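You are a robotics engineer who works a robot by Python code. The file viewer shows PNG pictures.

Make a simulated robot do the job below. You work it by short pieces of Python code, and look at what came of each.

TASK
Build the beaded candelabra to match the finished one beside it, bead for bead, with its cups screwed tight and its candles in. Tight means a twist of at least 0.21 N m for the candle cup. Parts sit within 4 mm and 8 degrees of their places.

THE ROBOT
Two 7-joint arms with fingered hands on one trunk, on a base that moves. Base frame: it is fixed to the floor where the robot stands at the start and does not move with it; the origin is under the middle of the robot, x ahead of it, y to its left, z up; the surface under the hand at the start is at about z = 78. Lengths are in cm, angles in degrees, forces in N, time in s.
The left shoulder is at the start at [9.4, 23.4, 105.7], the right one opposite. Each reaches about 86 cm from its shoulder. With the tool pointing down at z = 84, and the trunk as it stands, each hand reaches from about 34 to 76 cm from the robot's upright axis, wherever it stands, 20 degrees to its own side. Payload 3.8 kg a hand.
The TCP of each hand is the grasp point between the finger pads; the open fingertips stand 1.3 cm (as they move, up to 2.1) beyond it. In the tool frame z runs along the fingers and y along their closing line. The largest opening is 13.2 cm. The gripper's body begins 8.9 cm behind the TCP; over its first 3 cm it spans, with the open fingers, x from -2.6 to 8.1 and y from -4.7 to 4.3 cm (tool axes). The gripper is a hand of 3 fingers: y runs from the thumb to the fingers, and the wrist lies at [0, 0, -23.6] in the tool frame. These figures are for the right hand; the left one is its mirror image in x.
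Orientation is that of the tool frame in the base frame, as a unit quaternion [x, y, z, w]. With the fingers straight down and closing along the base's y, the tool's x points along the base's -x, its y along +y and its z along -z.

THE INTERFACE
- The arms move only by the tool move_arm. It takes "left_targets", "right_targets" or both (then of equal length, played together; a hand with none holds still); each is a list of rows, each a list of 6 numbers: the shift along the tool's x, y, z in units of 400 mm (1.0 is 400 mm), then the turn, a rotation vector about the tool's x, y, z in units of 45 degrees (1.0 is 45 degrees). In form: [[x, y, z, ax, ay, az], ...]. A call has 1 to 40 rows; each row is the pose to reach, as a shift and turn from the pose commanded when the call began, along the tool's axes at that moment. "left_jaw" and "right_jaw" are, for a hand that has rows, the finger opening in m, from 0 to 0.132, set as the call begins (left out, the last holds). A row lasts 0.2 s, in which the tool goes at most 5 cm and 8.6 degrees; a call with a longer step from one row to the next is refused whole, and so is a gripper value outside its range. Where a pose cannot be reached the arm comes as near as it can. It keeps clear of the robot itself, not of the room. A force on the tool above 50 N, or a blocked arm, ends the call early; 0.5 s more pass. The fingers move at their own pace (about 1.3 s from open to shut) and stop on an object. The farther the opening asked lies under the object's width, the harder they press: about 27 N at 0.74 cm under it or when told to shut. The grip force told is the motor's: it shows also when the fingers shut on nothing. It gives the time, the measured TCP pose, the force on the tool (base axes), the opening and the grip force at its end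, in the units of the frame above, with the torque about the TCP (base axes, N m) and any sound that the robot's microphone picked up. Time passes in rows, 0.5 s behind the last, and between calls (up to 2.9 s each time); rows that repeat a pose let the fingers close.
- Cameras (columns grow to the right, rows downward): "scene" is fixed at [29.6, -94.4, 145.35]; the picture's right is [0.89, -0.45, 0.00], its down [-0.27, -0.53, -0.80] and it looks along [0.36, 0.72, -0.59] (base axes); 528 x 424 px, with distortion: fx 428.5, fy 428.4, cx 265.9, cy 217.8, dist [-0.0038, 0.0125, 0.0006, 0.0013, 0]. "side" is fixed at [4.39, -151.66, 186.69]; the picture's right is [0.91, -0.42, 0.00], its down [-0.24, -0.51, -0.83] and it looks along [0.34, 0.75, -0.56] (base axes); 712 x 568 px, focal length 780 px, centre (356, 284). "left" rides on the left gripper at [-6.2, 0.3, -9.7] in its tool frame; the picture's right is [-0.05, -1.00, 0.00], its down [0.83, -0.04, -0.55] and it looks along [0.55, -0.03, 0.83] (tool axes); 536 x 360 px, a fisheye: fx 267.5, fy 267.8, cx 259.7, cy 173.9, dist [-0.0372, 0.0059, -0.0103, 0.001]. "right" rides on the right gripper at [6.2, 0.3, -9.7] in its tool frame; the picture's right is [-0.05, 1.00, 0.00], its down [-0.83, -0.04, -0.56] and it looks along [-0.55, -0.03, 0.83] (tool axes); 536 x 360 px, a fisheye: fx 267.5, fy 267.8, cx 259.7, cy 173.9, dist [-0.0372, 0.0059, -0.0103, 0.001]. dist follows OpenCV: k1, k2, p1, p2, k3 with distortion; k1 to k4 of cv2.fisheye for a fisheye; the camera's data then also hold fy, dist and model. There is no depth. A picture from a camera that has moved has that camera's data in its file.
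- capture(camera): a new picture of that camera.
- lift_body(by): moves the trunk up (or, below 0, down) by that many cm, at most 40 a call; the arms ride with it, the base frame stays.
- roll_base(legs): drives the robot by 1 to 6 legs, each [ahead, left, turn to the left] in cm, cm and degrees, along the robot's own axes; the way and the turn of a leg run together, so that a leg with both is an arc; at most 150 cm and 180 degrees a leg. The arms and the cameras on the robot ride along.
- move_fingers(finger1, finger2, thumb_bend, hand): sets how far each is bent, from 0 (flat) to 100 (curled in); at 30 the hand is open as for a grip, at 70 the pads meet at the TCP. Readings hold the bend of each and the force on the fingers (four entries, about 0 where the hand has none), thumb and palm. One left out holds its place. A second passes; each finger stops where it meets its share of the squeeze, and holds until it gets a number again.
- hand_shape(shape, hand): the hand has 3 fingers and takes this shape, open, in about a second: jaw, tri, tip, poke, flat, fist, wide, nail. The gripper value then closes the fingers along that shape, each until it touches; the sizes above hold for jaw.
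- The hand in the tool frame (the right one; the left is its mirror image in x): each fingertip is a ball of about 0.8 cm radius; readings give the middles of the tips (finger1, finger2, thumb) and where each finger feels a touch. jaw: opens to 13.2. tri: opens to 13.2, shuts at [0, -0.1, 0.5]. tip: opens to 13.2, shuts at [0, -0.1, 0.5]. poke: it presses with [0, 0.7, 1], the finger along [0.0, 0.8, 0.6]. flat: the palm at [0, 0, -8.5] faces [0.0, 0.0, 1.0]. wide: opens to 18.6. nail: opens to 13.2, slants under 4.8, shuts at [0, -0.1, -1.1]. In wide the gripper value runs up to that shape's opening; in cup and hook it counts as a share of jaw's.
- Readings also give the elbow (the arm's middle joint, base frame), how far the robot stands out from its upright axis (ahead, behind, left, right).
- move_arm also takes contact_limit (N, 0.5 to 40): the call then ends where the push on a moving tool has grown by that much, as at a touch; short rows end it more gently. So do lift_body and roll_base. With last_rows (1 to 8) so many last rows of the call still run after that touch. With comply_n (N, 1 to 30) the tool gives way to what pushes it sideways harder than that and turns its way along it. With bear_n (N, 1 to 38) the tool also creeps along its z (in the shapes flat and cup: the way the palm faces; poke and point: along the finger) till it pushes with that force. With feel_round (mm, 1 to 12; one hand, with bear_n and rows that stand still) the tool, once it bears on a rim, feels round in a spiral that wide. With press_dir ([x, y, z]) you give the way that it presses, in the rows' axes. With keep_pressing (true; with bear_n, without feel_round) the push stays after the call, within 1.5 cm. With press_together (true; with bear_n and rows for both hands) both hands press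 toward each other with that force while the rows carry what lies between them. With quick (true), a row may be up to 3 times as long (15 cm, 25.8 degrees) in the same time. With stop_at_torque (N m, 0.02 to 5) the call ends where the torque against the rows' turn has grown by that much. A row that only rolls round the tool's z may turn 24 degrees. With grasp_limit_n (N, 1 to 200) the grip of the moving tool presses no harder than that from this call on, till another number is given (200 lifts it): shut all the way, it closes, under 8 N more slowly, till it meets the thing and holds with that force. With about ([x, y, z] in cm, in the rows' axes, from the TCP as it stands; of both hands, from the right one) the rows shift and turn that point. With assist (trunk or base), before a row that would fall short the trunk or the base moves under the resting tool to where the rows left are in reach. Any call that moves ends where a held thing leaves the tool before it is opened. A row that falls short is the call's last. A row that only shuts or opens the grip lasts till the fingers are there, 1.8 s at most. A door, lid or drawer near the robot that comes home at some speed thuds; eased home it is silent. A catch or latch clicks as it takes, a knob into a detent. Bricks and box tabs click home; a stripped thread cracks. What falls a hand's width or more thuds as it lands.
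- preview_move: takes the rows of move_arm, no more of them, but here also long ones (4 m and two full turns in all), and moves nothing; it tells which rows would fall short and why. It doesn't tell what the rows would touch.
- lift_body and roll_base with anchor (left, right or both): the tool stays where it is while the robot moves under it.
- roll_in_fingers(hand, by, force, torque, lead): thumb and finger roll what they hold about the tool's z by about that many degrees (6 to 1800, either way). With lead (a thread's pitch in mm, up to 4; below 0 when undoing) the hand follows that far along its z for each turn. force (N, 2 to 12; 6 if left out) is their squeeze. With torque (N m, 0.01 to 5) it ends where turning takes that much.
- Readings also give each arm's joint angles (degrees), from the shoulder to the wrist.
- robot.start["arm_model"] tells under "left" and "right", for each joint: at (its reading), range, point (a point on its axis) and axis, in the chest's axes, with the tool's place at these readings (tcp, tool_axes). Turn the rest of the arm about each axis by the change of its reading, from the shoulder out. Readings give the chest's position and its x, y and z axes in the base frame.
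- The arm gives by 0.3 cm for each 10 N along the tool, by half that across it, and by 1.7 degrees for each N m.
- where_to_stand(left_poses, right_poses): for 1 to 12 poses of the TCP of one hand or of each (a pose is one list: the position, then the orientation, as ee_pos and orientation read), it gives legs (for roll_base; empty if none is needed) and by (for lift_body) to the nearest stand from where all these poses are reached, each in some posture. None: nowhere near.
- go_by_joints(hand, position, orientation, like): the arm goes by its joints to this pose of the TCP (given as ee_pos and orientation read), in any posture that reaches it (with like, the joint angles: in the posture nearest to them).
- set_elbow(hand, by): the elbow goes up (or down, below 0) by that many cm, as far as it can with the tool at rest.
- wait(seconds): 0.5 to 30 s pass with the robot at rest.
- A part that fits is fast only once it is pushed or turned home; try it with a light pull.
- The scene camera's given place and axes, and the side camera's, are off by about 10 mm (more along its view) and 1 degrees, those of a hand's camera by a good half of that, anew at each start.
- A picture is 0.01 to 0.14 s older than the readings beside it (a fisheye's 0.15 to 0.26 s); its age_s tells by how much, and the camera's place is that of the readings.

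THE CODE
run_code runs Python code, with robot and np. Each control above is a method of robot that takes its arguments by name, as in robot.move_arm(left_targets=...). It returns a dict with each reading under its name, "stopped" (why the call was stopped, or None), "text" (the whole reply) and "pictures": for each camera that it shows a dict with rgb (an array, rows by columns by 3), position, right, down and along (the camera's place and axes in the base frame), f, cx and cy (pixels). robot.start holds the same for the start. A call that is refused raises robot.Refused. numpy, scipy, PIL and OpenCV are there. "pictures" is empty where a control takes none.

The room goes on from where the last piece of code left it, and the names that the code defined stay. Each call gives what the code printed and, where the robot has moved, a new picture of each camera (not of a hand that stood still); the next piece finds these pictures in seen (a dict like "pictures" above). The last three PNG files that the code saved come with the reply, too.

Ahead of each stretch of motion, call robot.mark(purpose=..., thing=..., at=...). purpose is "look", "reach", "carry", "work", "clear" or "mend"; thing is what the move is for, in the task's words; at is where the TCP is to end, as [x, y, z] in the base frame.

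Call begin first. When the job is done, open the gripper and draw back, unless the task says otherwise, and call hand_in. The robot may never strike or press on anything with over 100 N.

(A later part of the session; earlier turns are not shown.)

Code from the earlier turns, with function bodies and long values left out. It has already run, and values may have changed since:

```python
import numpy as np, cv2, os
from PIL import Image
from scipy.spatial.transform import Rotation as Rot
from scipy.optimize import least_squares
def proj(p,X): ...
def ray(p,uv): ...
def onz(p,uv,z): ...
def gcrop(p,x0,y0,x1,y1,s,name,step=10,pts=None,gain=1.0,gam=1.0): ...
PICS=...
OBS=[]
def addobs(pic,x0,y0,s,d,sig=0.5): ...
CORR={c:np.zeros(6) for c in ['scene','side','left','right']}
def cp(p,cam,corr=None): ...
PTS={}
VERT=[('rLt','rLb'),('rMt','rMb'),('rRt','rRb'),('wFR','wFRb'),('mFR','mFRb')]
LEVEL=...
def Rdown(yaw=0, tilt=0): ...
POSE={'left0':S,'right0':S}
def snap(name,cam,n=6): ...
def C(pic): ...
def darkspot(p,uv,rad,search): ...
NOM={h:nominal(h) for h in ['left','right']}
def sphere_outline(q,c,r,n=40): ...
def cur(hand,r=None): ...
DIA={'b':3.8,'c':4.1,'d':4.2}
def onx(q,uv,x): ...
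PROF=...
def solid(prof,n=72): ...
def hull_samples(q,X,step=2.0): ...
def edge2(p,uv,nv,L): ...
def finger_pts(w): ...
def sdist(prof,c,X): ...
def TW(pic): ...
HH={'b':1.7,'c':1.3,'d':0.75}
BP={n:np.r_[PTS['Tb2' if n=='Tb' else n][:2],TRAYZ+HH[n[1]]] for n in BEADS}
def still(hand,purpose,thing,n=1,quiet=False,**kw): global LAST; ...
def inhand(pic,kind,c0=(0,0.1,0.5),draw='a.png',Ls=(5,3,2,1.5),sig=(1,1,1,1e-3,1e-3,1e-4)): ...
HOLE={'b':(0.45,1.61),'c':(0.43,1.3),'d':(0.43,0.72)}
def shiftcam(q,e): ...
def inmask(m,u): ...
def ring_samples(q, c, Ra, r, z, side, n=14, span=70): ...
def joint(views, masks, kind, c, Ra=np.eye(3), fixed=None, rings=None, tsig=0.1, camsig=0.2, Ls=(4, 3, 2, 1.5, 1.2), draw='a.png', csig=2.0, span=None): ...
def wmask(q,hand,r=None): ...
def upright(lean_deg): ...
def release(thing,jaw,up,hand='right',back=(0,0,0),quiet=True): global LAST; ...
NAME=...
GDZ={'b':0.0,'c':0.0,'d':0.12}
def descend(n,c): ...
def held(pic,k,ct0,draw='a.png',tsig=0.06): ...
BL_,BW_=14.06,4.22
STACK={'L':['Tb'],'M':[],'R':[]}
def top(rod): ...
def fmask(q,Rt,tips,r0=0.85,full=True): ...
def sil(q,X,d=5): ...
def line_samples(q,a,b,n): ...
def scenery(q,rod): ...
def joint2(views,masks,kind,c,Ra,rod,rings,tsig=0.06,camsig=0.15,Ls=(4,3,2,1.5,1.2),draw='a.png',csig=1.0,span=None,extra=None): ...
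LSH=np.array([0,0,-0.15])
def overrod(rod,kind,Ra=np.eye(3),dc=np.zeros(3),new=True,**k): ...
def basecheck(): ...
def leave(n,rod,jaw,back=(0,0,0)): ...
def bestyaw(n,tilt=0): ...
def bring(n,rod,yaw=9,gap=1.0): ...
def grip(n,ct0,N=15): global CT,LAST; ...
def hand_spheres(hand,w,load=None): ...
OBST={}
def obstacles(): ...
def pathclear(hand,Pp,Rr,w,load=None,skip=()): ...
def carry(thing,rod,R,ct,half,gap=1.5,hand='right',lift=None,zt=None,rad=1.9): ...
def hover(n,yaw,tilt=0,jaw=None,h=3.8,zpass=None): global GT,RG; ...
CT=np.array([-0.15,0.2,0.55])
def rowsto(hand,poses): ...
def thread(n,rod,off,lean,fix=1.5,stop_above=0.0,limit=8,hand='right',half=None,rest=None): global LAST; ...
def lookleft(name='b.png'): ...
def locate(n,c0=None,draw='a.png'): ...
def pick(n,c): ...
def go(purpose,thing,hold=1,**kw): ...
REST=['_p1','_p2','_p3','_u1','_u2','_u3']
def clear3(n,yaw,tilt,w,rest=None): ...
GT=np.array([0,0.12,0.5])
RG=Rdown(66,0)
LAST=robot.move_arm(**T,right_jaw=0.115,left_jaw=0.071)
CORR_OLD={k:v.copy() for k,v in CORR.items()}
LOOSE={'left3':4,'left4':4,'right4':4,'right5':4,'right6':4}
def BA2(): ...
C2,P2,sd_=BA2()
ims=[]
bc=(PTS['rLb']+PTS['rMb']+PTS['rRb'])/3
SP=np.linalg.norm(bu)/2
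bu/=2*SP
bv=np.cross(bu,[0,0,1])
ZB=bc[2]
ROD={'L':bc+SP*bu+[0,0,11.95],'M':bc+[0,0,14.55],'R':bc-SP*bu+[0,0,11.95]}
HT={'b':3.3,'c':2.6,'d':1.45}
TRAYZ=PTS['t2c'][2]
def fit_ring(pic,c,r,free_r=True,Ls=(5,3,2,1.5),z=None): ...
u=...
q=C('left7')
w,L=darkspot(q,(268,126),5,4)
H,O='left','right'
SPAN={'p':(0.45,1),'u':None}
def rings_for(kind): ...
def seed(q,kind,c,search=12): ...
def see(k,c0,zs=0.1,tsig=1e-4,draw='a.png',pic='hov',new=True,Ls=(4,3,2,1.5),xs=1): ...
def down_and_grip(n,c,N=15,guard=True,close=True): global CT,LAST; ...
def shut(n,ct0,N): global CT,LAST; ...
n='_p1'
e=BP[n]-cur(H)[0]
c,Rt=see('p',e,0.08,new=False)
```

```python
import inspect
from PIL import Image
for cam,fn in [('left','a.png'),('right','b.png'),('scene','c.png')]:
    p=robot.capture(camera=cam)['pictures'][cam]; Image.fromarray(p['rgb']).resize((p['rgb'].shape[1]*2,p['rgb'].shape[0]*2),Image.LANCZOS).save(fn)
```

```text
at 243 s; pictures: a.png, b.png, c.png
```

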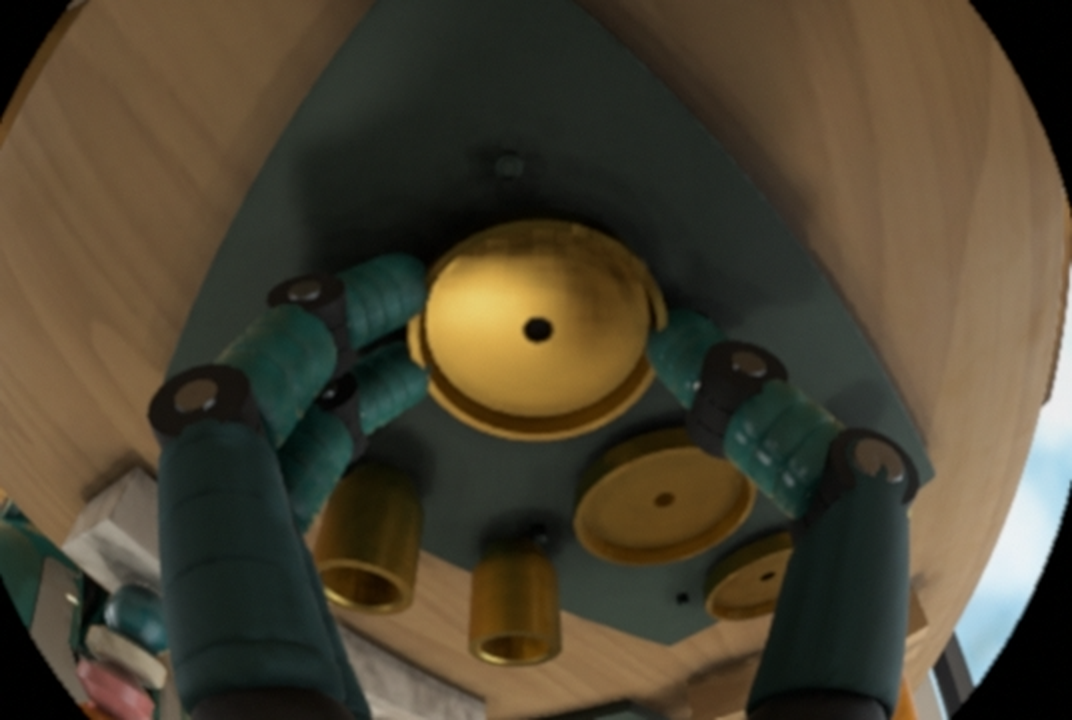

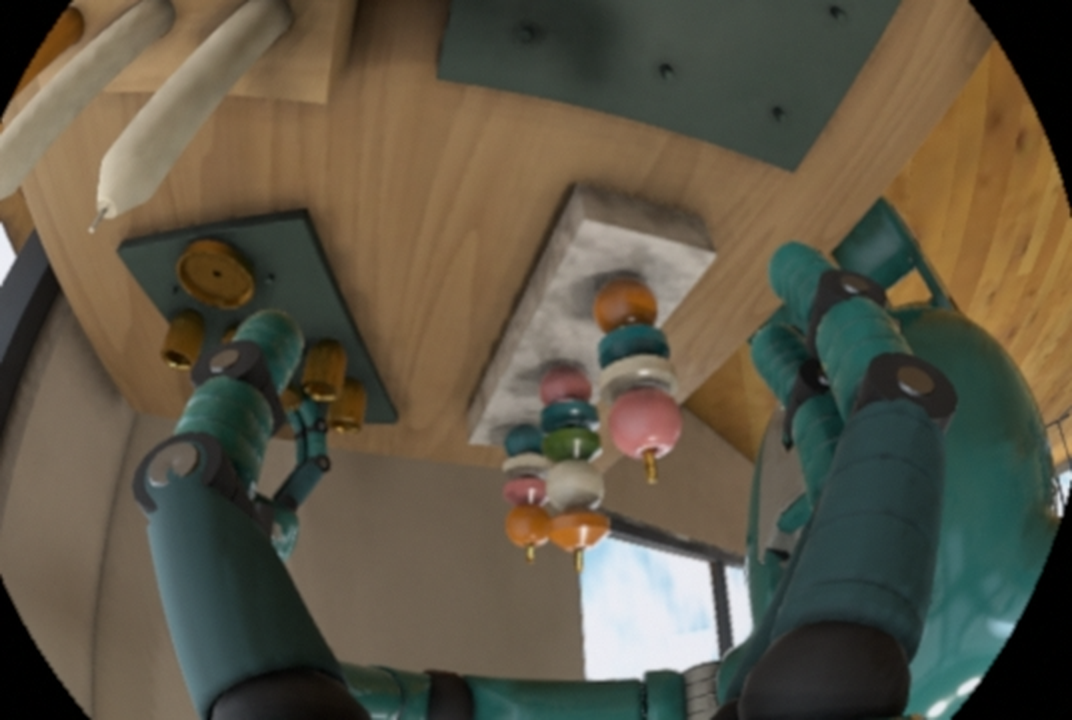

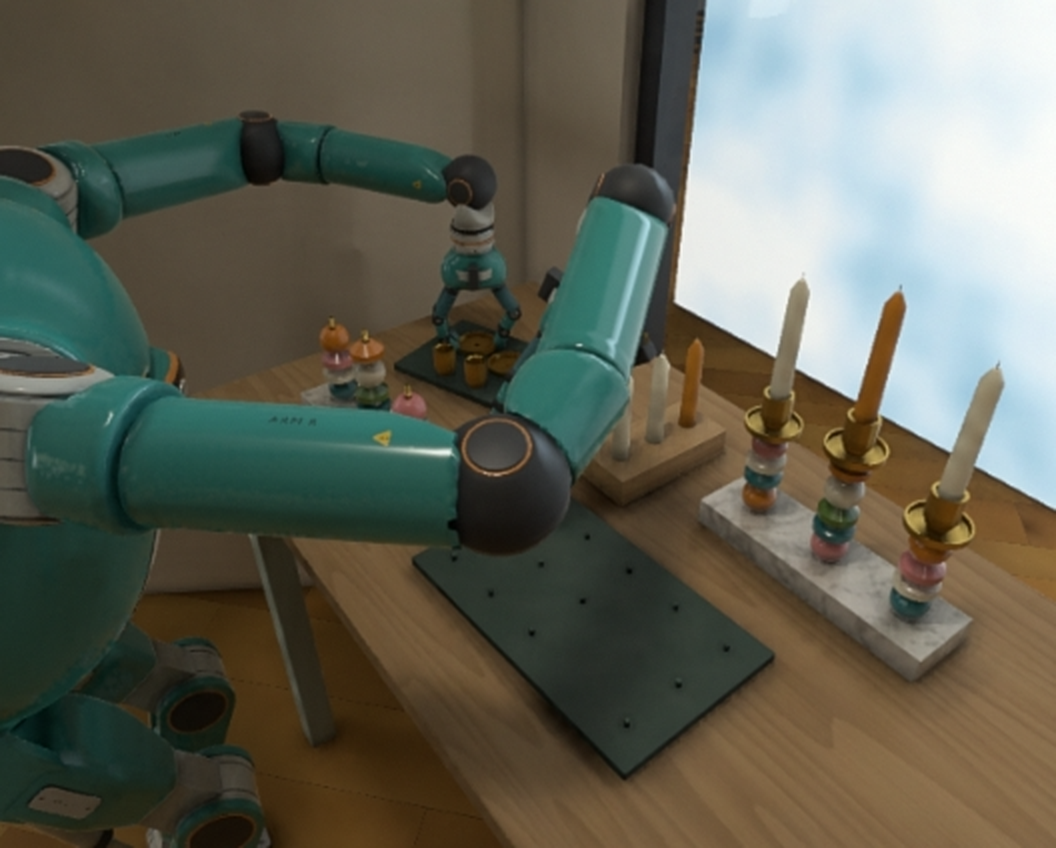

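```python
print(LAST['text'])
q,Rt=TW('post')
p=C('post')
Image.fromarray(PICS['post'][1]['rgb']).crop((170,90,370,240)).resize((1200,900),Image.LANCZOS).save('a.png')
print(OBST)
```

```text
t: 243.2
left_ee_pos: [72.82, 7.32, 80.82]
left_orientation: [-0.544, 0.839, 0.001, 0.002]
left_force: [-0.8, 0.4, 0.3]
left_mean force: [-0.25, 0.25, 0.68]
left_torque: [-0.01, 0.03, 0.01]
left_width: 4.95
left_gripper_force: 15.1
left_shape: jaw
left_bend: [55.0, 54.0, 55.0]
left_finger forces: [7.1, 7.8, 0.1, 0.0, 13.9, 0.0]
left_fingertips: [[-1.21, 3.32, 0.52], [1.21, 3.4, 0.51], [-0.02, -3.21, 0.46]]
left_touch: [[-0.87, 2.91, 0.57], [1.1, 2.89, 0.57], [0.04, -2.61, 0.46]]
left_joint angles: [98.3, 54.6, -70.6, 79.2, -93.5, 85.7, 22.6]
left_elbow: [50.2, 26.62, 106.89]
right_ee_pos: [65.13, -27.52, 94.87]
right_orientation: [0.846, -0.498, -0.166, -0.095]
right_force: [-0.1, -0.3, 1.2]
right_mean force: [0.16, 0.0, -0.25]
right_torque: [-0.02, -0.03, 0.0]
right_width: 11.44
right_gripper_force: 0.0
right_shape: jaw
right_bend: [35.0, 35.0, 36.0]
right_finger forces: [0.0, 0.0, 0.0, 0.1, 0.0, 0.0]
right_fingertips: [[1.25, 6.63, 0.55], [-1.21, 6.52, 0.55], [0.02, -6.67, 0.49]]
right_joint angles: [96.4, 60.9, -48.7, 87.7, 107.4, -98.9, -157.5]
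right_elbow: [47.89, -53.98, 108.36]
left joints allow a turn about the tool's z of: [190.0, -150.0]
trunk travel left (down, up): [-39.0, 9.1]
robot x, y, heading: [12.9, -11.67, -0.4]
stands out: [66.3, 28.0, 45.5, 49.6]
chest position: [16.79, -11.69, 109.0]
chest axes: [[0.9061, -0.0065, -0.4231], [0.0071, 1.0, 0.0], [0.4231, -0.003, 0.9061]]
{'candle1': (array([ 75.84, -27.02]), 1.1, 94.8), 'candle2': (array([ 81.19, -26.29]), 1.1, 94.8), 'candle3': (array([ 86.69, -25.28]), 1.1, 94.8), 'mc1': (array([ 85.02, -41.09]), 3.0, np.float64(110.28810176353454)), 'mc2': (array([ 86.11, -50.83]), 3.0, np.float64(113.08076361220704)), 'mc3': (array([ 87.79, -60.01]), 3.0, np.float64(110.28774406277391))}
at 243 s; pictures: a.png
```

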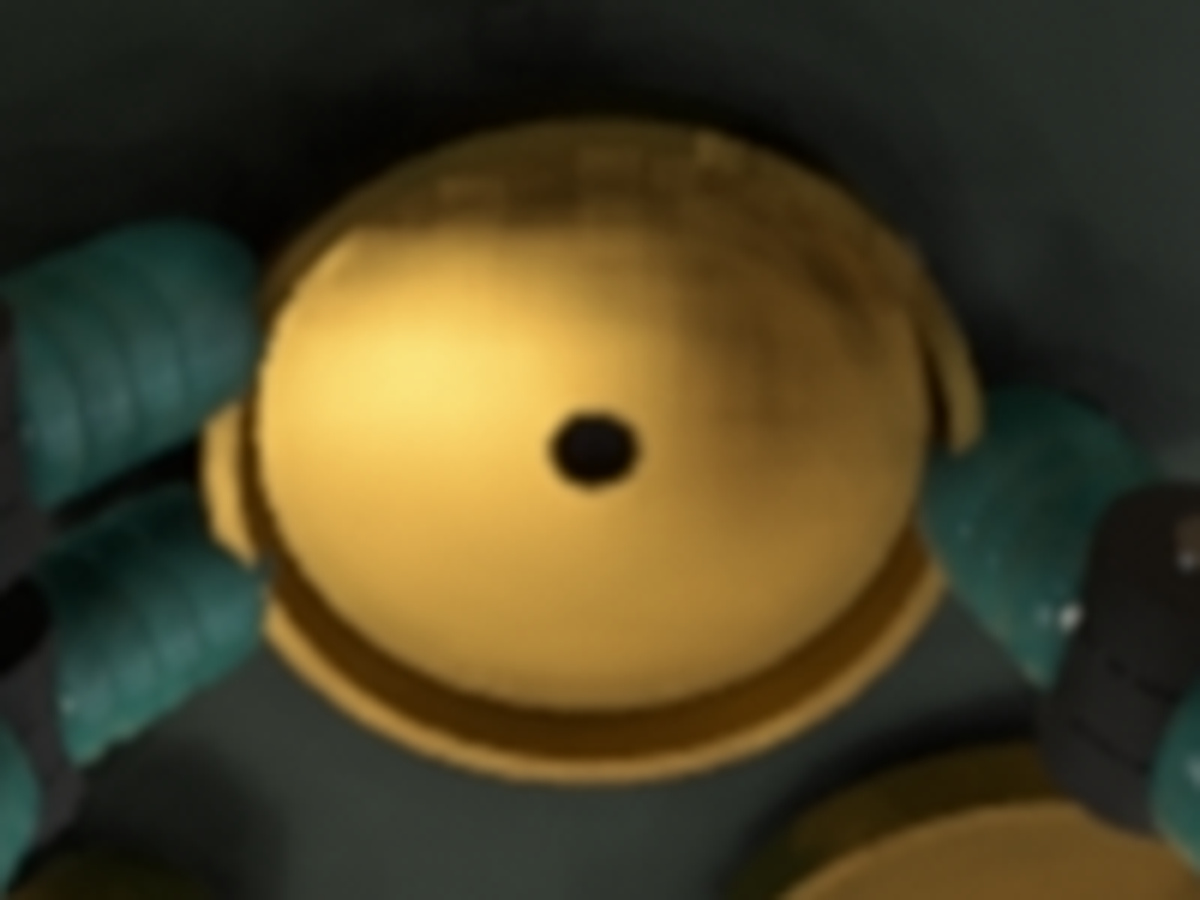

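```python
HT['u']=4.15
def obstacles():
    o=dict(OBST)
    for k in 'LMR':
        o['rod'+k]=(ROD[k][:2],0.3,ROD[k][2])
        z=ZB+sum(HT[n[1]] for n in STACK[k] if n[1] in 'bcd'); o['stack'+k]=(ROD[k][:2],2.1,z)
        if any(n[1]=='p' for n in STACK[k]): o['pan'+k]=(ROD[k][:2],3.0,z+1.15)
        if any(n[1]=='u' for n in STACK[k]): o['cup'+k]=(ROD[k][:2],1.4,z+4.8)
    for n in REST: o[n]=(BP[n][:2],DIA[n[1]]/2,BP[n][2]+HH[n[1]])
    return o
RSH=np.zeros(3)
def overrod2(rod,kind,Ra=np.eye(3),dc=np.zeros(3),new=True,**k):
    global XX
    if new: snap('hw',H); snap('ho',O)
    p,R=cur(H); qw,Rt=TW('hw'); mw=fmask(qw,Rt,LAST[H+'_fingertips']); c0=Rt@CT
    qw['position']=qw['position']+p+dc; qo=C('ho'); qo['position']=qo['position']+(RSH if O=='right' else LSH)
    o=dict(qo); o['position']=qo['position']-p-dc; mo=fmask(o,R,LAST[H+'_fingertips'],0.75)
    q2,R2=TW('ho'); mo=mo|fmask(q2,R2,LAST[O+'_fingertips'],0.95)
    cb,Ra,x=joint2([qw,qo],[mw,mo],kind,p+c0+dc,Ra,rod,[rings_for(kind),None],**k); XX=x
    return cb-ROD[rod],np.degrees(Ra[:2,2])
REST.remove('_p1')
p,R0=cur('left'); R=Rdown(60); tgt=ROD['L']+[0,0,0.575+1.3]-R@CT
load=[np.r_[CT+2.4*np.array([np.cos(a),np.sin(a),0]),0.6] for a in np.arange(10)*np.pi/5]
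d=tgt-p; d[2]=0; u=d/np.linalg.norm(d)
wps=[(p+[0,0,9],R0,5.0),(np.r_[(tgt-u*11)[:2],tgt[2]+1.8],None,6.0),(tgt+[0,0,1.6],R,2.0),(tgt,R)]
go('carry','drip pan',left=wps,load=load,need=0.7)
print(LAST['left_fingertips'],LAST['left_finger forces'])
snap('hw','left'); snap('ho','right')
```

```text
  room left {'_p2': (1.3, 0), 'rodL': (2.2, 11)}
t 246.0 stopped: None
left [50.83, 1.23, 96.15] yaw 60.0 z [-0.003, 0.001, -1.0] F [0.7, -0.2, -0.5] T [0.02, 0.01, 0.0] w 4.9 g 15.4 q [110.0, 66.4, -59.6, 128.1, -73.9, 97.3, 59.0]
["left joints allow a turn about the tool's z of: [230.0, -110.0]"]
  left rows 12 err [-0.02 -0.12  0.06]
[[-1.21, 3.32, 0.52], [1.19, 3.34, 0.47], [-0.01, -3.28, 0.43]] [6.7, 7.6, 0.0, 0.0, 14.4, 0.0]
at 246 s; pictures: scene, left, side
```

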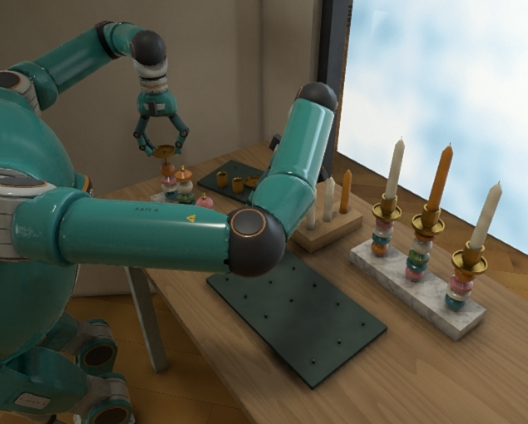

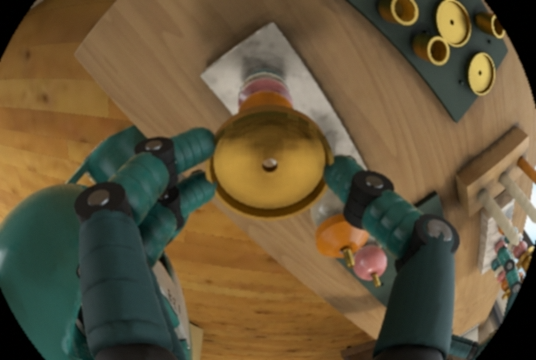

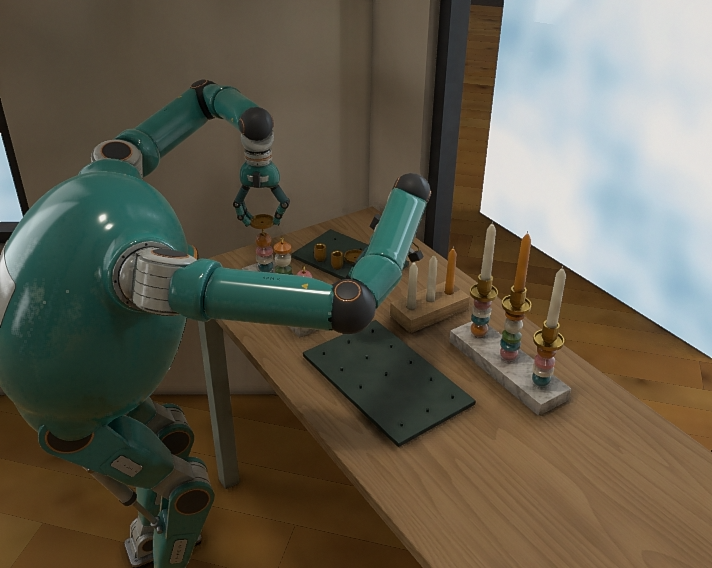

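```python
off,lean=overrod2('L','p',new=False,camsig=0.3,Ls=(5,4,3,2,1.5,1.2))
print(off,lean,XX.round(3))
Image.fromarray(PICS['ho'][1]['rgb']).crop((200,230,360,350)).resize((1120,840),Image.LANCZOS).save('b.png')
```

```text
fit: from rod tip [-0.18 -0.41  2.21] lean [-0.56  0.12] cams [[-0.11, -0.09, 0.68], [-0.01, -0.02, -0.07]] res 0.15
[-0.18 -0.41  2.21] [-0.56  0.12] [-0.16 -0.29  0.28 -0.   -0.01 -0.11 -0.09  0.68 -0.    0.   -0.   -0.01 -0.02 -0.07  0.   -0.   -0.  ]
at 246 s; pictures: a.png, b.png
```

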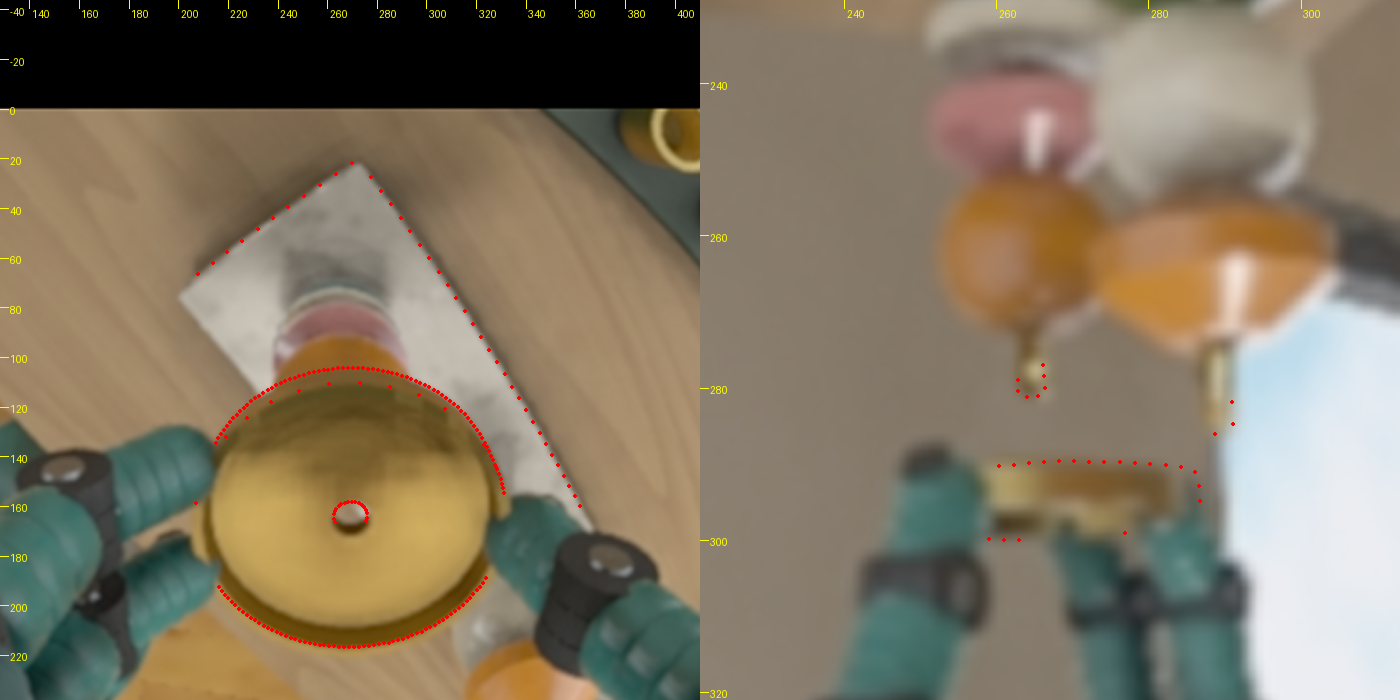

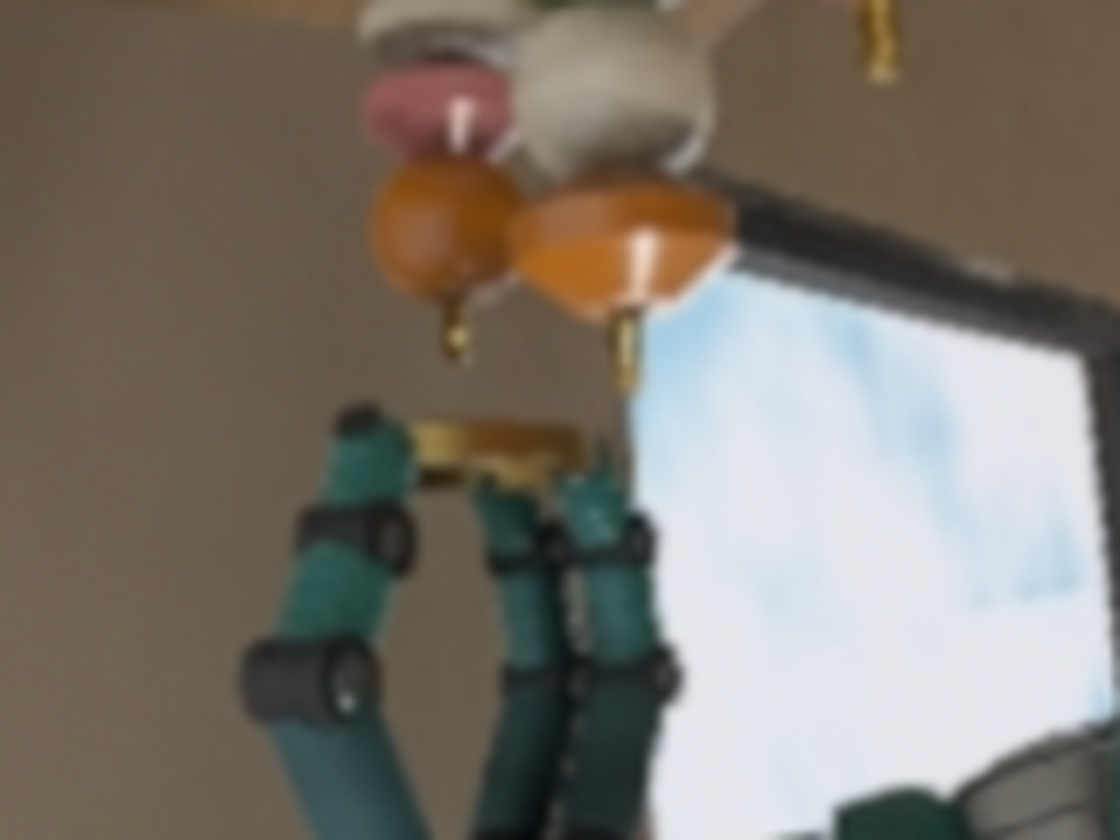

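```python
RP=2.85; FL=0.02
def rings_for(kind):
    if kind=='p': return [(RHOLE,FL,1,80),(RHOLE,FL,-1,80),(RP,HH['p'],1,65)]
    if kind=='u': return [(RU,HH['u'],1,70),(RI,HH['u'],1,70),(RI,HH['u'],-1,70)]
    return [HOLE[kind]+(1,70)]+([(2.05,0.37,1,50)] if kind=='c' else [])
RHOLE=0.33
CT0=CT.copy()
for RP in (2.7,2.8,2.9,3.0):
  for hh in (0.45,0.575):
    HH['p']=hh; FL=hh-0.55
    PROF['p']=np.array([(RP,-hh),(RP,hh)])
    CT=np.array([-6.2,0.3,-9.7])+(CT0-[-6.2,0.3,-9.7])*RP/2.98
    print(RP,hh,CT); off,lean=overrod2('L','p',new=False,camsig=0.3,Ls=(5,4,3,2,1.5,1.2),draw='a.png' if (RP==2.8 and hh==0.45) else ('b.png' if (RP==2.9 and hh==0.45) else None))
CT=CT0
```

```text
2.7 0.45 [-0.43  0.05  0.05]
  fit: from rod tip [ 0.06 -0.02  2.41] lean [2.48 0.72] cams [[-0.13, -0.14, -0.0], [0.06, -0.1, 0.02]] res 0.14
2.7 0.575 [-0.43  0.05  0.05]
  fit: from rod tip [ 0.01 -0.06  2.42] lean [1.13 0.05] cams [[-0.11, -0.12, 0.18], [-0.03, 0.03, -0.11]] res 0.17
2.8 0.45 [-0.22  0.05  0.41]
  fit: from rod tip [-0.02 -0.17  2.27] lean [1.8  0.97] cams [[-0.11, -0.1, 0.19], [-0.04, 0.03, -0.12]] res 0.18
2.8 0.575 [-0.22  0.05  0.41]
  fit: from rod tip [-0.06 -0.27  2.53] lean [1.69 0.16] cams [[-0.1, -0.11, 0.64], [-0.01, -0.01, -0.07]] res 0.12
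2.9 0.45 [-0.01  0.04  0.77]
  fit: from rod tip [-0.13 -0.34  2.37] lean [0.05 0.97] cams [[-0.1, -0.1, 0.57], [-0.01, -0.02, -0.07]] res 0.15
2.9 0.575 [-0.01  0.04  0.77]
  fit: from rod tip [-0.15 -0.45  2.56] lean [1.98 0.01] cams [[-0.11, -0.09, 1.0], [-0.04, 0.03, -0.12]] res 0.15
3.0 0.45 [0.21 0.03 1.13]
  fit: from rod tip [-0.22 -0.53  1.59] lean [-0.41  0.52] cams [[-0.11, -0.13, 0.11], [-0.0, -0.01, -0.07]] res 0.17
3.0 0.575 [0.21 0.03 1.13]
  fit: from rod tip [-0.21 -0.69  1.3 ] lean [ 2.25 -0.01] cams [[-0.11, -0.13, 0.1], [-0.01, -0.01, -0.08]] res 0.14
at 246 s; pictures: a.png, b.png
```

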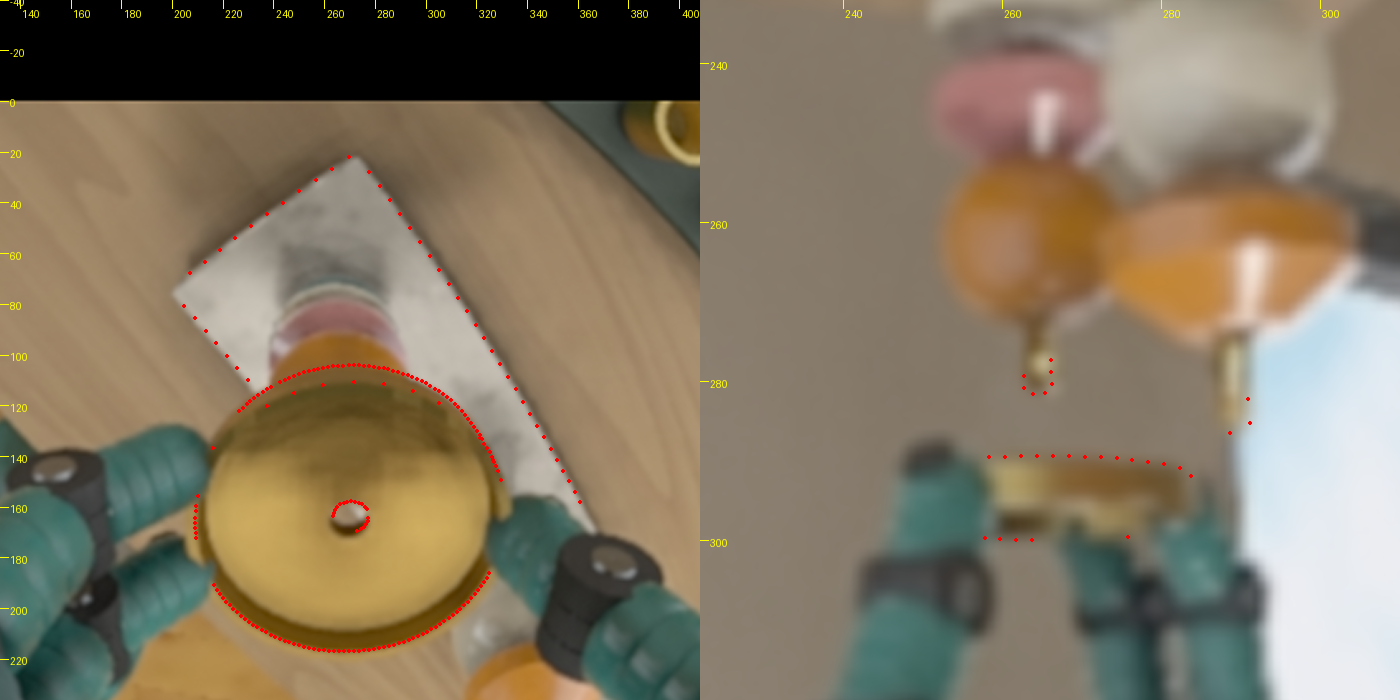

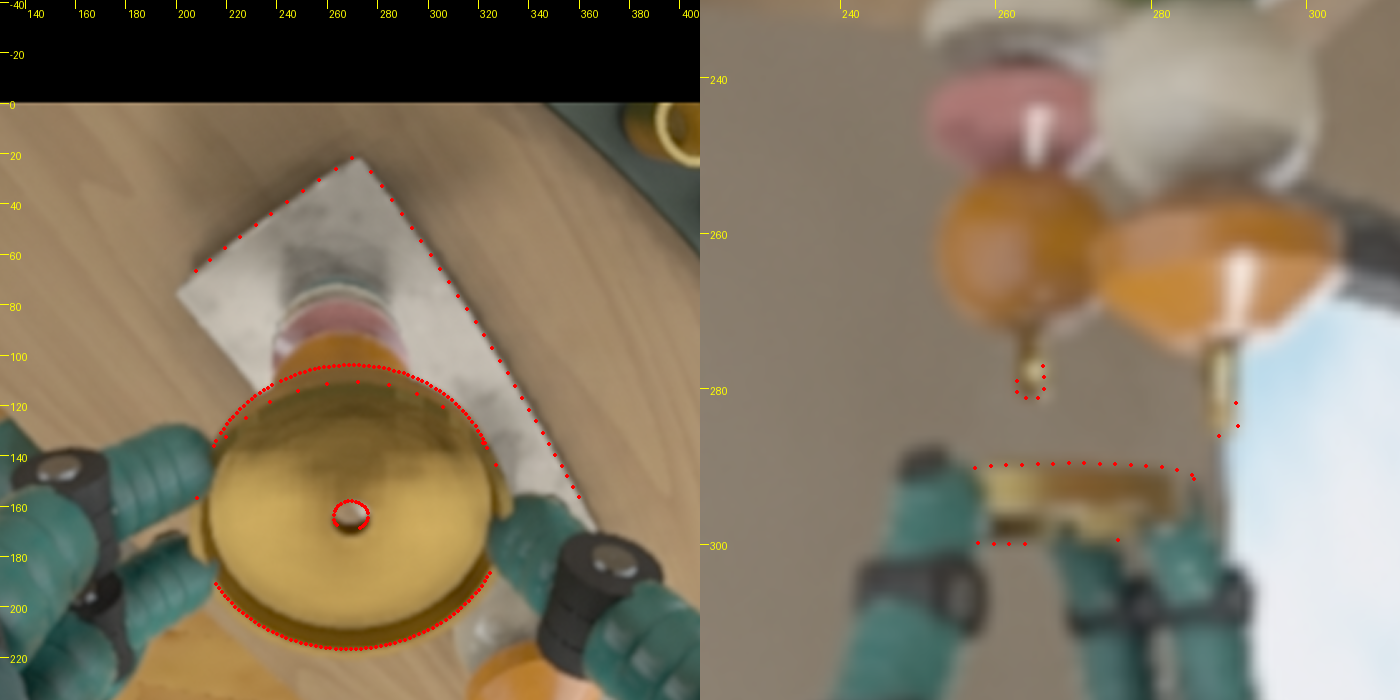

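```python
print(NOM)
Image.fromarray(PICS['hw'][1]['rgb']).crop((180,0,440,310)).resize((1040,1240),Image.LANCZOS).save('a.png')
```

```text
{'left': (array([[-0.05, -1.  , -0.  ],
       [ 0.83, -0.04, -0.56],
       [ 0.56, -0.03,  0.83]]), array([-6.2,  0.3, -9.7])), 'right': (array([[-0.05,  1.  ,  0.  ],
       [-0.83, -0.04, -0.56],
       [-0.55, -0.03,  0.83]]), array([ 6.2,  0.3, -9.7]))}
at 246 s; pictures: a.png
```

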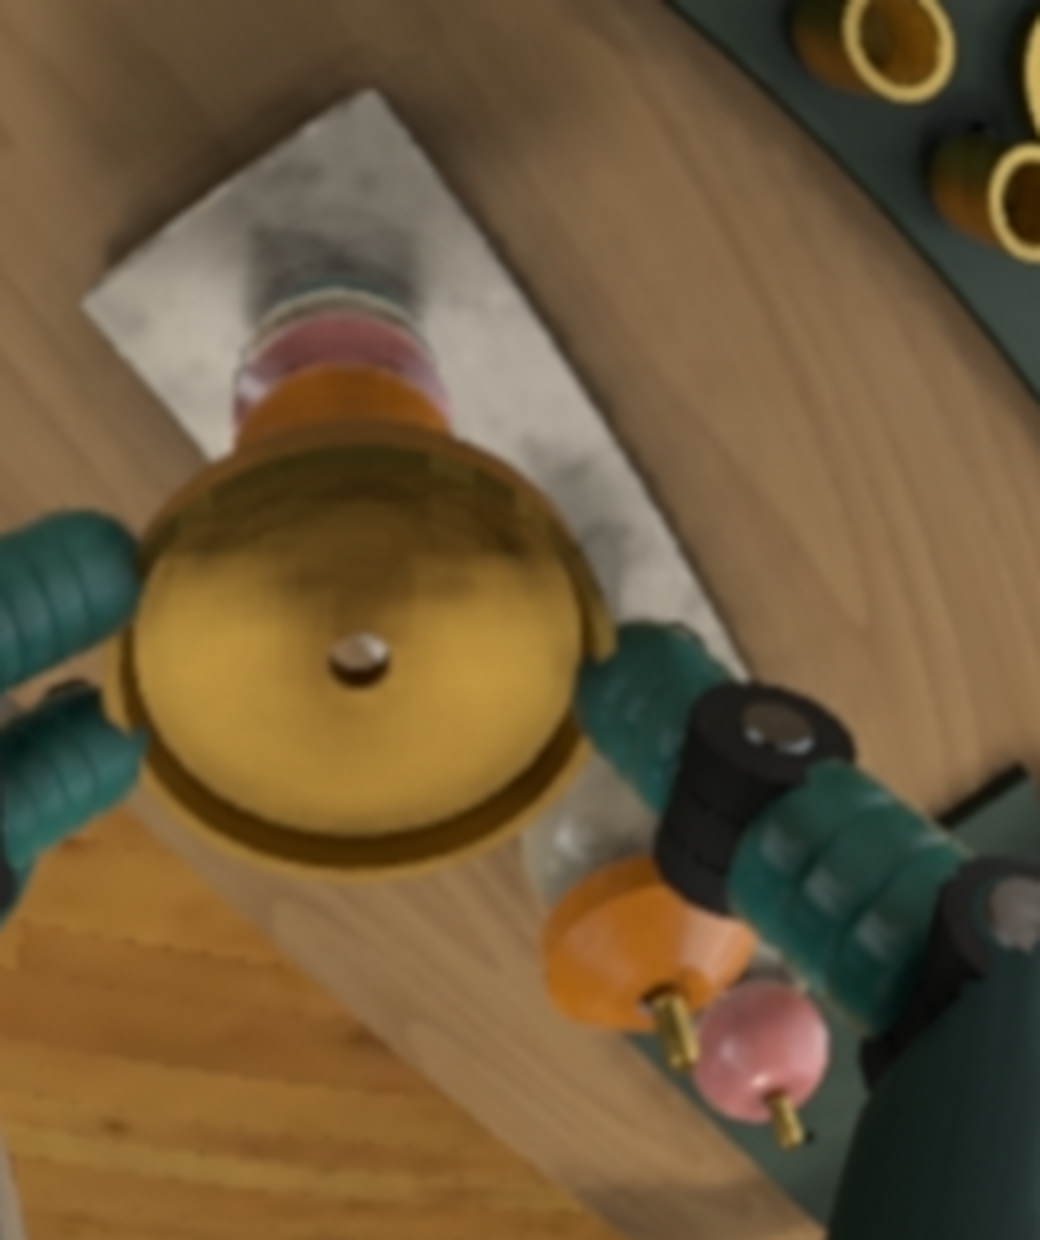

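```python
def stackparts(k):
    z=ZB; out=[]
    for n in STACK[k]:
        kd=n[1]
        if kd in 'bcd': out.append((n,solid(PROF[kd],36)+np.r_[ROD[k][:2],z+HT[kd]/2]))
        elif kd in 'pu': out.append((n,solid(PROF[kd],36)+np.r_[ROD[k][:2],z+HH[kd]]))
        z+=HT.get(kd,0)
    return out
def scenery3(q,rod,wb=0.35):
    # outlines of all stacked parts, rod tips and marble top, with mutual hiding
    items=[]
    for k in 'LMR':
        for n,X in stackparts(k): items.append((k,n,X,wb))
        if not any(n[1]=='u' for n in STACK[k]):
            items.append((k,'rod',solid(np.array([(0.25,top(k)-ROD[k][2]),(0.25,-0.1),(0.2,0.0)]),24)+ROD[k],0.8))
    cam=q['position']; sils=[sil(q,it[2],3) for it in items]; dist=[np.linalg.norm(it[2].mean(0)-cam) for it in items]; out=[]; allm=np.zeros_like(sils[0])
    for i,(k,n,X,w) in enumerate(items):
        occ=np.zeros_like(allm); allm|=sils[i]
        for j,it in enumerate(items):
            if j==i: continue
            front=(j>i if cam[2]>X[:,2].mean() else j<i) if it[0]==k else dist[j]<dist[i]
            if front: occ|=sils[j]
        Xs,u,nv=hull_samples(q,X,1.5 if n=='rod' else 3.0); keep=w*(1-inmask(occ,u))
        if n=='rod': keep=keep*(Xs[:,2]>top(k)+0.3)
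        out.append((Xs,u,nv,keep))
    cs=[bc+a*BL_*bu+b*BW_*bv for a,b in[(1,1),(1,-1),(-1,-1),(-1,1)]]
    for a,b in zip(cs,cs[1:]+cs[:1]):
        Xs,u,nv=line_samples(q,a+(b-a)*0.03,b+(a-b)*0.03,int(np.linalg.norm(b-a)*1.5)); out.append((Xs,u,nv,0.6*(1-inmask(allm,u))))
    return out
def fitgen(views,masks,model,s0,ssig,c,Ra,rod,camsig=0.3,rsig=0.2,tsig=0.04,csig=0.5,Ls=(3,2,1.5,1.2),draw='a.png',hw=None,scen=True,quiet=False):
    # model(s,j) -> (profile, list of rings (r,z,side,span,weight), outline weight or function); body frame about c
    nv_=len(views); ns=len(s0); s0=np.array(s0,float); c=np.array(c,float); x=np.zeros(5+6*nv_+ns); cs_=np.broadcast_to(camsig,(nv_,))
    sig=np.r_[np.ones(3)*csig,tsig,tsig,np.concatenate([np.r_[[cs]*3,[np.radians(rsig) if cs>0.01 else 1e-5]*3] for cs in cs_]),ssig]
    RA=lambda x:Rot.from_rotvec([x[3],x[4],0]).as_matrix()@Ra
    T=lambda x,X:X@RA(x).T+c+x[:3]
    Ti=lambda x,X:(X-c-x[:3])@RA(x)
    Q=lambda x,j:shiftcam(views[j],x[5+6*j:11+6*j])
    S=lambda x:s0+x[5+6*nv_:]
    for L in Ls:
        D=[]
        for j in range(nv_):
            q=Q(x,j); Hh,W=q['rgb'].shape[:2]; m=masks[j]; prof,rings,ow=model(S(x),j)
            def add(tag,Xs,u,nv,keep=1,LL=L):
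                ok=(u[:,0]>3)&(u[:,0]<W-3)&(u[:,1]>3)&(u[:,1]<Hh-3)&((np.hypot(u[:,0]-260,u[:,1]-174)<265) if Hh==360 else True)
                w=keep*(1-inmask(m,u))*ok; s=w>0
                if s.sum()==0: return
                t,g=edge2(q,u[s],nv[s],LL); B=Ti(x,Xs[s]); a=np.arctan2(B[:,1],B[:,0])
                if tag[0]=='o':
                    dd=np.hypot(np.hypot(B[:,0],B[:,1])[:,None]-prof[None,:,0],B[:,2][:,None]-prof[None,:,1]); i=dd.argmin(1)
                    tag=('o',i,np.c_[np.hypot(B[:,0],B[:,1]),B[:,2]]-prof[i])
                D.append((j,tag,Xs[s] if tag[0]=='s' else a,u[s]+t[:,None]*nv[s],nv[s],w[s]*np.minimum(g/8,1)))
            X0=T(x,solid(prof)); bm=sil(q,X0,7)
            if ow is not None:
                Xs,u,nv=hull_samples(q,X0,1.5); add(('o',),Xs,u,nv,ow(Ti(x,Xs),u) if callable(ow) else ow)
            for i,(r_,z_,sd_,sp_,w_) in enumerate(rings): add(('r',i),*ring_samples(q,c+x[:3],RA(x),r_,z_,sd_,n=int(8+r_*sp_/10),span=sp_),w_,min(L,2))
            if scen:
                Z=[(a,b,n_,w*(1-inmask(bm,b))) for a,b,n_,w in scenery3(q,rod)]; add(('s',),*[np.concatenate([z[i] for z in Z]) for i in range(4)])
        def pts(x,d,M):
            j,tag,A=d[:3]
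            if tag[0]=='s': return A
            if tag[0]=='r': r_,z_=M[j][1][tag[1]][:2]; z_=z_+0*A
            else: r_,z_=(M[j][0][tag[1]]+tag[2]).T
            return T(x,np.c_[r_*np.cos(A),r_*np.sin(A),z_])
        def f(x):
            qs=[Q(x,j) for j in range(nv_)]; M=[model(S(x),j) for j in range(nv_)]
            return np.concatenate([((proj(qs[d[0]],pts(x,d,M))-d[3])*d[4]).sum(1)*d[5] for d in D]+[0.7*x/sig])
        sc_=0.4 if L<2.6 else 0.8
        def f2(x):
            r=f(x); n=len(r)-len(x); r[:n]=np.sign(r[:n])*sc_*np.sqrt(np.log1p((r[:n]/sc_)**2)); return r
        x=least_squares(f2,x,x_scale=np.minimum(sig,0.1),max_nfev=25).x
    res=f(x)[:-len(x)]; ww=np.concatenate([d[5] for d in D])>0.25; M=[model(S(x),j) for j in range(nv_)]
    if draw:
        ims=[]
        for j in range(nv_):
            q=Q(x,j); u=np.vstack([proj(q,pts(x,d,M))[d[5]>0.1] for d in D if d[0]==j])
            uo=proj(q,T(x,solid(M[j][0]))); m=((uo.max(0)+uo.min(0))/2).round(); h=int(np.abs(uo-m).max()*(hw or 2.0))+3
            ims.append(np.array(gcrop(q,m[0]-h,m[1]-h,m[0]+h,m[1]+h,400/h,None,pts=u,gam=0.7,step=20).resize((800,800))))
        Image.fromarray(np.hstack(ims)).save(draw)
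    if not quiet: print('  fit:',(c+x[:3]-(ROD[rod] if rod else 0)),'lean',np.degrees(RA(x)[:2,2]),'cams',[x[5+6*j:8+6*j].round(2).tolist() for j in range(nv_)],'shape',S(x),'res %.2f'%np.median(np.abs(res[ww])))
    return c+x[:3],RA(x),x,S(x)
def panmodel(s,j):
    Ro,Ri,h,zf,rh=s   # origin: middle of the underside
    prof=np.array([(Ro,0),(Ro,h)])
    if j==0: return prof,[(Ri,zf,-1,95,1),(Ri,h,-1,85,1),(Ro,h,-1,95,0.6),(Ro,0,1,55,0.8),(rh,zf,1,85,1),(rh,zf,-1,85,1)],None
    return prof,[],1.0
def twoviews(new=True):
    if new: snap('hw',H); snap('ho',O)
    p,R=cur(H); qw,Rt=TW('hw'); mw=fmask(qw,Rt,LAST[H+'_fingertips'])
    qw['position']=qw['position']+p; qo=C('ho'); qo['position']=qo['position']+(RSH if O=='right' else LSH)
    o=dict(qo); o['position']=qo['position']-p; mo=fmask(o,R,LAST[H+'_fingertips'],0.7)
    q2,R2=TW('ho'); mo=mo|fmask(q2,R2,LAST[O+'_fingertips'],0.95)
    return [qw,qo],[mw,mo],p,Rt
V,Mk,p,Rt=twoviews(False)
# start values by hand from the picked edges, with the hole on the tool's axis
q,_=TW('hw'); 
def intool(uv,z): 
    d=Rt.T@ray(q,np.array(uv,float)); c=Rt.T@q['position']; return c+d*(z-c[2])/d[2]
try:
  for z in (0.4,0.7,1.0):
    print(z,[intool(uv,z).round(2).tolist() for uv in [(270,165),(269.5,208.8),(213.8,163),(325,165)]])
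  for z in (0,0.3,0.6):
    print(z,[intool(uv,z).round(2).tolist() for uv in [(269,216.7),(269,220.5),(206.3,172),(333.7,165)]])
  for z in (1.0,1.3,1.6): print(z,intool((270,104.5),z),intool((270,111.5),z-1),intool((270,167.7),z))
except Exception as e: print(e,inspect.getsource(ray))
```

```text
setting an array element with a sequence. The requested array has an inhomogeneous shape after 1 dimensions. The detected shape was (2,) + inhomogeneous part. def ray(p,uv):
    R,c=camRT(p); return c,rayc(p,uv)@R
at 246 s; pictures: none, as the robot has not moved
```

```python
def intool(uv,z): 
    c,d=ray(q,np.array(uv,float)); d=Rt.T@np.ravel(d); c=Rt.T@c; return c+d*(z-c[2])/d[2]
for z in (0.4,0.7,1.0):
    print(z,[intool(uv,z).round(2).tolist() for uv in [(270,165),(269.5,208.8),(213.8,163),(325,165)]])
for z in (0,0.3,0.6):
    print(z,[intool(uv,z).round(2).tolist() for uv in [(269,216.7),(269,220.5),(206.3,172),(333.7,165)]])
for z in (1.0,1.3,1.6): print(z,intool((270,104.5),z),intool((270,111.5),z-1),intool((270,167.7),z))
```

```text
0.4 [[-0.25, 0.02, 0.4], [2.31, -0.14, 0.4], [-0.24, 2.51, 0.4], [-0.37, -2.48, 0.4]]
0.7 [[-0.06, -0.01, 0.7], [2.58, -0.17, 0.7], [-0.06, 2.56, 0.7], [-0.19, -2.58, 0.7]]
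1.0 [[0.13, -0.03, 1.0], [2.84, -0.21, 1.0], [0.13, 2.61, 1.0], [-0.0, -2.68, 1.0]]
0 [[2.48, -0.12, 0.0], [2.74, -0.14, 0.0], [-0.02, 2.8, 0.0], [-0.63, -2.74, 0.0]]
0.3 [[2.76, -0.15, 0.3], [3.03, -0.17, 0.3], [0.19, 2.86, 0.3], [-0.45, -2.86, 0.3]]
0.6 [[3.04, -0.18, 0.6], [3.31, -0.2, 0.6], [0.39, 2.92, 0.6], [-0.27, -2.97, 0.6]]
1.0 [-2.84  0.17  1.  ] [-2.9   0.22  0.  ] [ 0.28 -0.04  1.  ]
1.3 [-2.74  0.15  1.3 ] [-2.79  0.2   0.3 ] [ 0.47 -0.07  1.3 ]
1.6 [-2.64  0.13  1.6 ] [-2.68  0.18  0.6 ] [ 0.66 -0.1   1.6 ]
at 246 s; pictures: none, as the robot has not moved
```

```python
for sc in (0.97,1.0,1.03):
    cam0=np.array([-6.2,0.3,-9.7]); ct=cam0+(np.array([0,-0.02,1.07])-cam0)*sc
    cb,Ra,x,s=fitgen(V,Mk,panmodel,np.array([2.85,2.6,0.85,0.3,0.33])*sc,[0.15,0.15,0.15,0.1,0.05],p+Rt@ct,np.eye(3),'L',Ls=(3,2,1.5,1.2,1.2),draw='a.png' if sc==1 else None,hw=2.1)
    print('   in tool',Rt.T@(cb-p-x[5:8]), 'cam rot',np.degrees(x[8:11]),np.degrees(x[14:17]))
```

```text
fit: [ 0.   -0.05  2.11] lean [-0.08  1.04] cams [[-0.03, -0.03, 0.17], [0.19, -0.14, 0.17]] shape [2.85 2.61 0.92 0.24 0.36] res 0.17
   in tool [0.06 0.03 1.06] cam rot [-0.14  0.07 -0.14] [-0.03  0.03 -0.02]
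  fit: [ 0.   -0.06  2.1 ] lean [-0.1   0.97] cams [[-0.02, -0.03, 0.18], [0.18, -0.13, 0.16]] shape [2.85 2.62 0.92 0.24 0.36] res 0.17
   in tool [0.06 0.03 1.08] cam rot [-0.13  0.08 -0.14] [-0.05  0.03 -0.03]
  fit: [-0.01 -0.07  2.08] lean [-0.06  1.04] cams [[-0.03, -0.02, 0.18], [0.17, -0.13, 0.16]] shape [2.86 2.62 0.91 0.23 0.36] res 0.17
   in tool [0.08 0.03 1.09] cam rot [-0.13  0.08 -0.14] [-0.05  0.03 -0.03]
at 246 s; pictures: a.png
```

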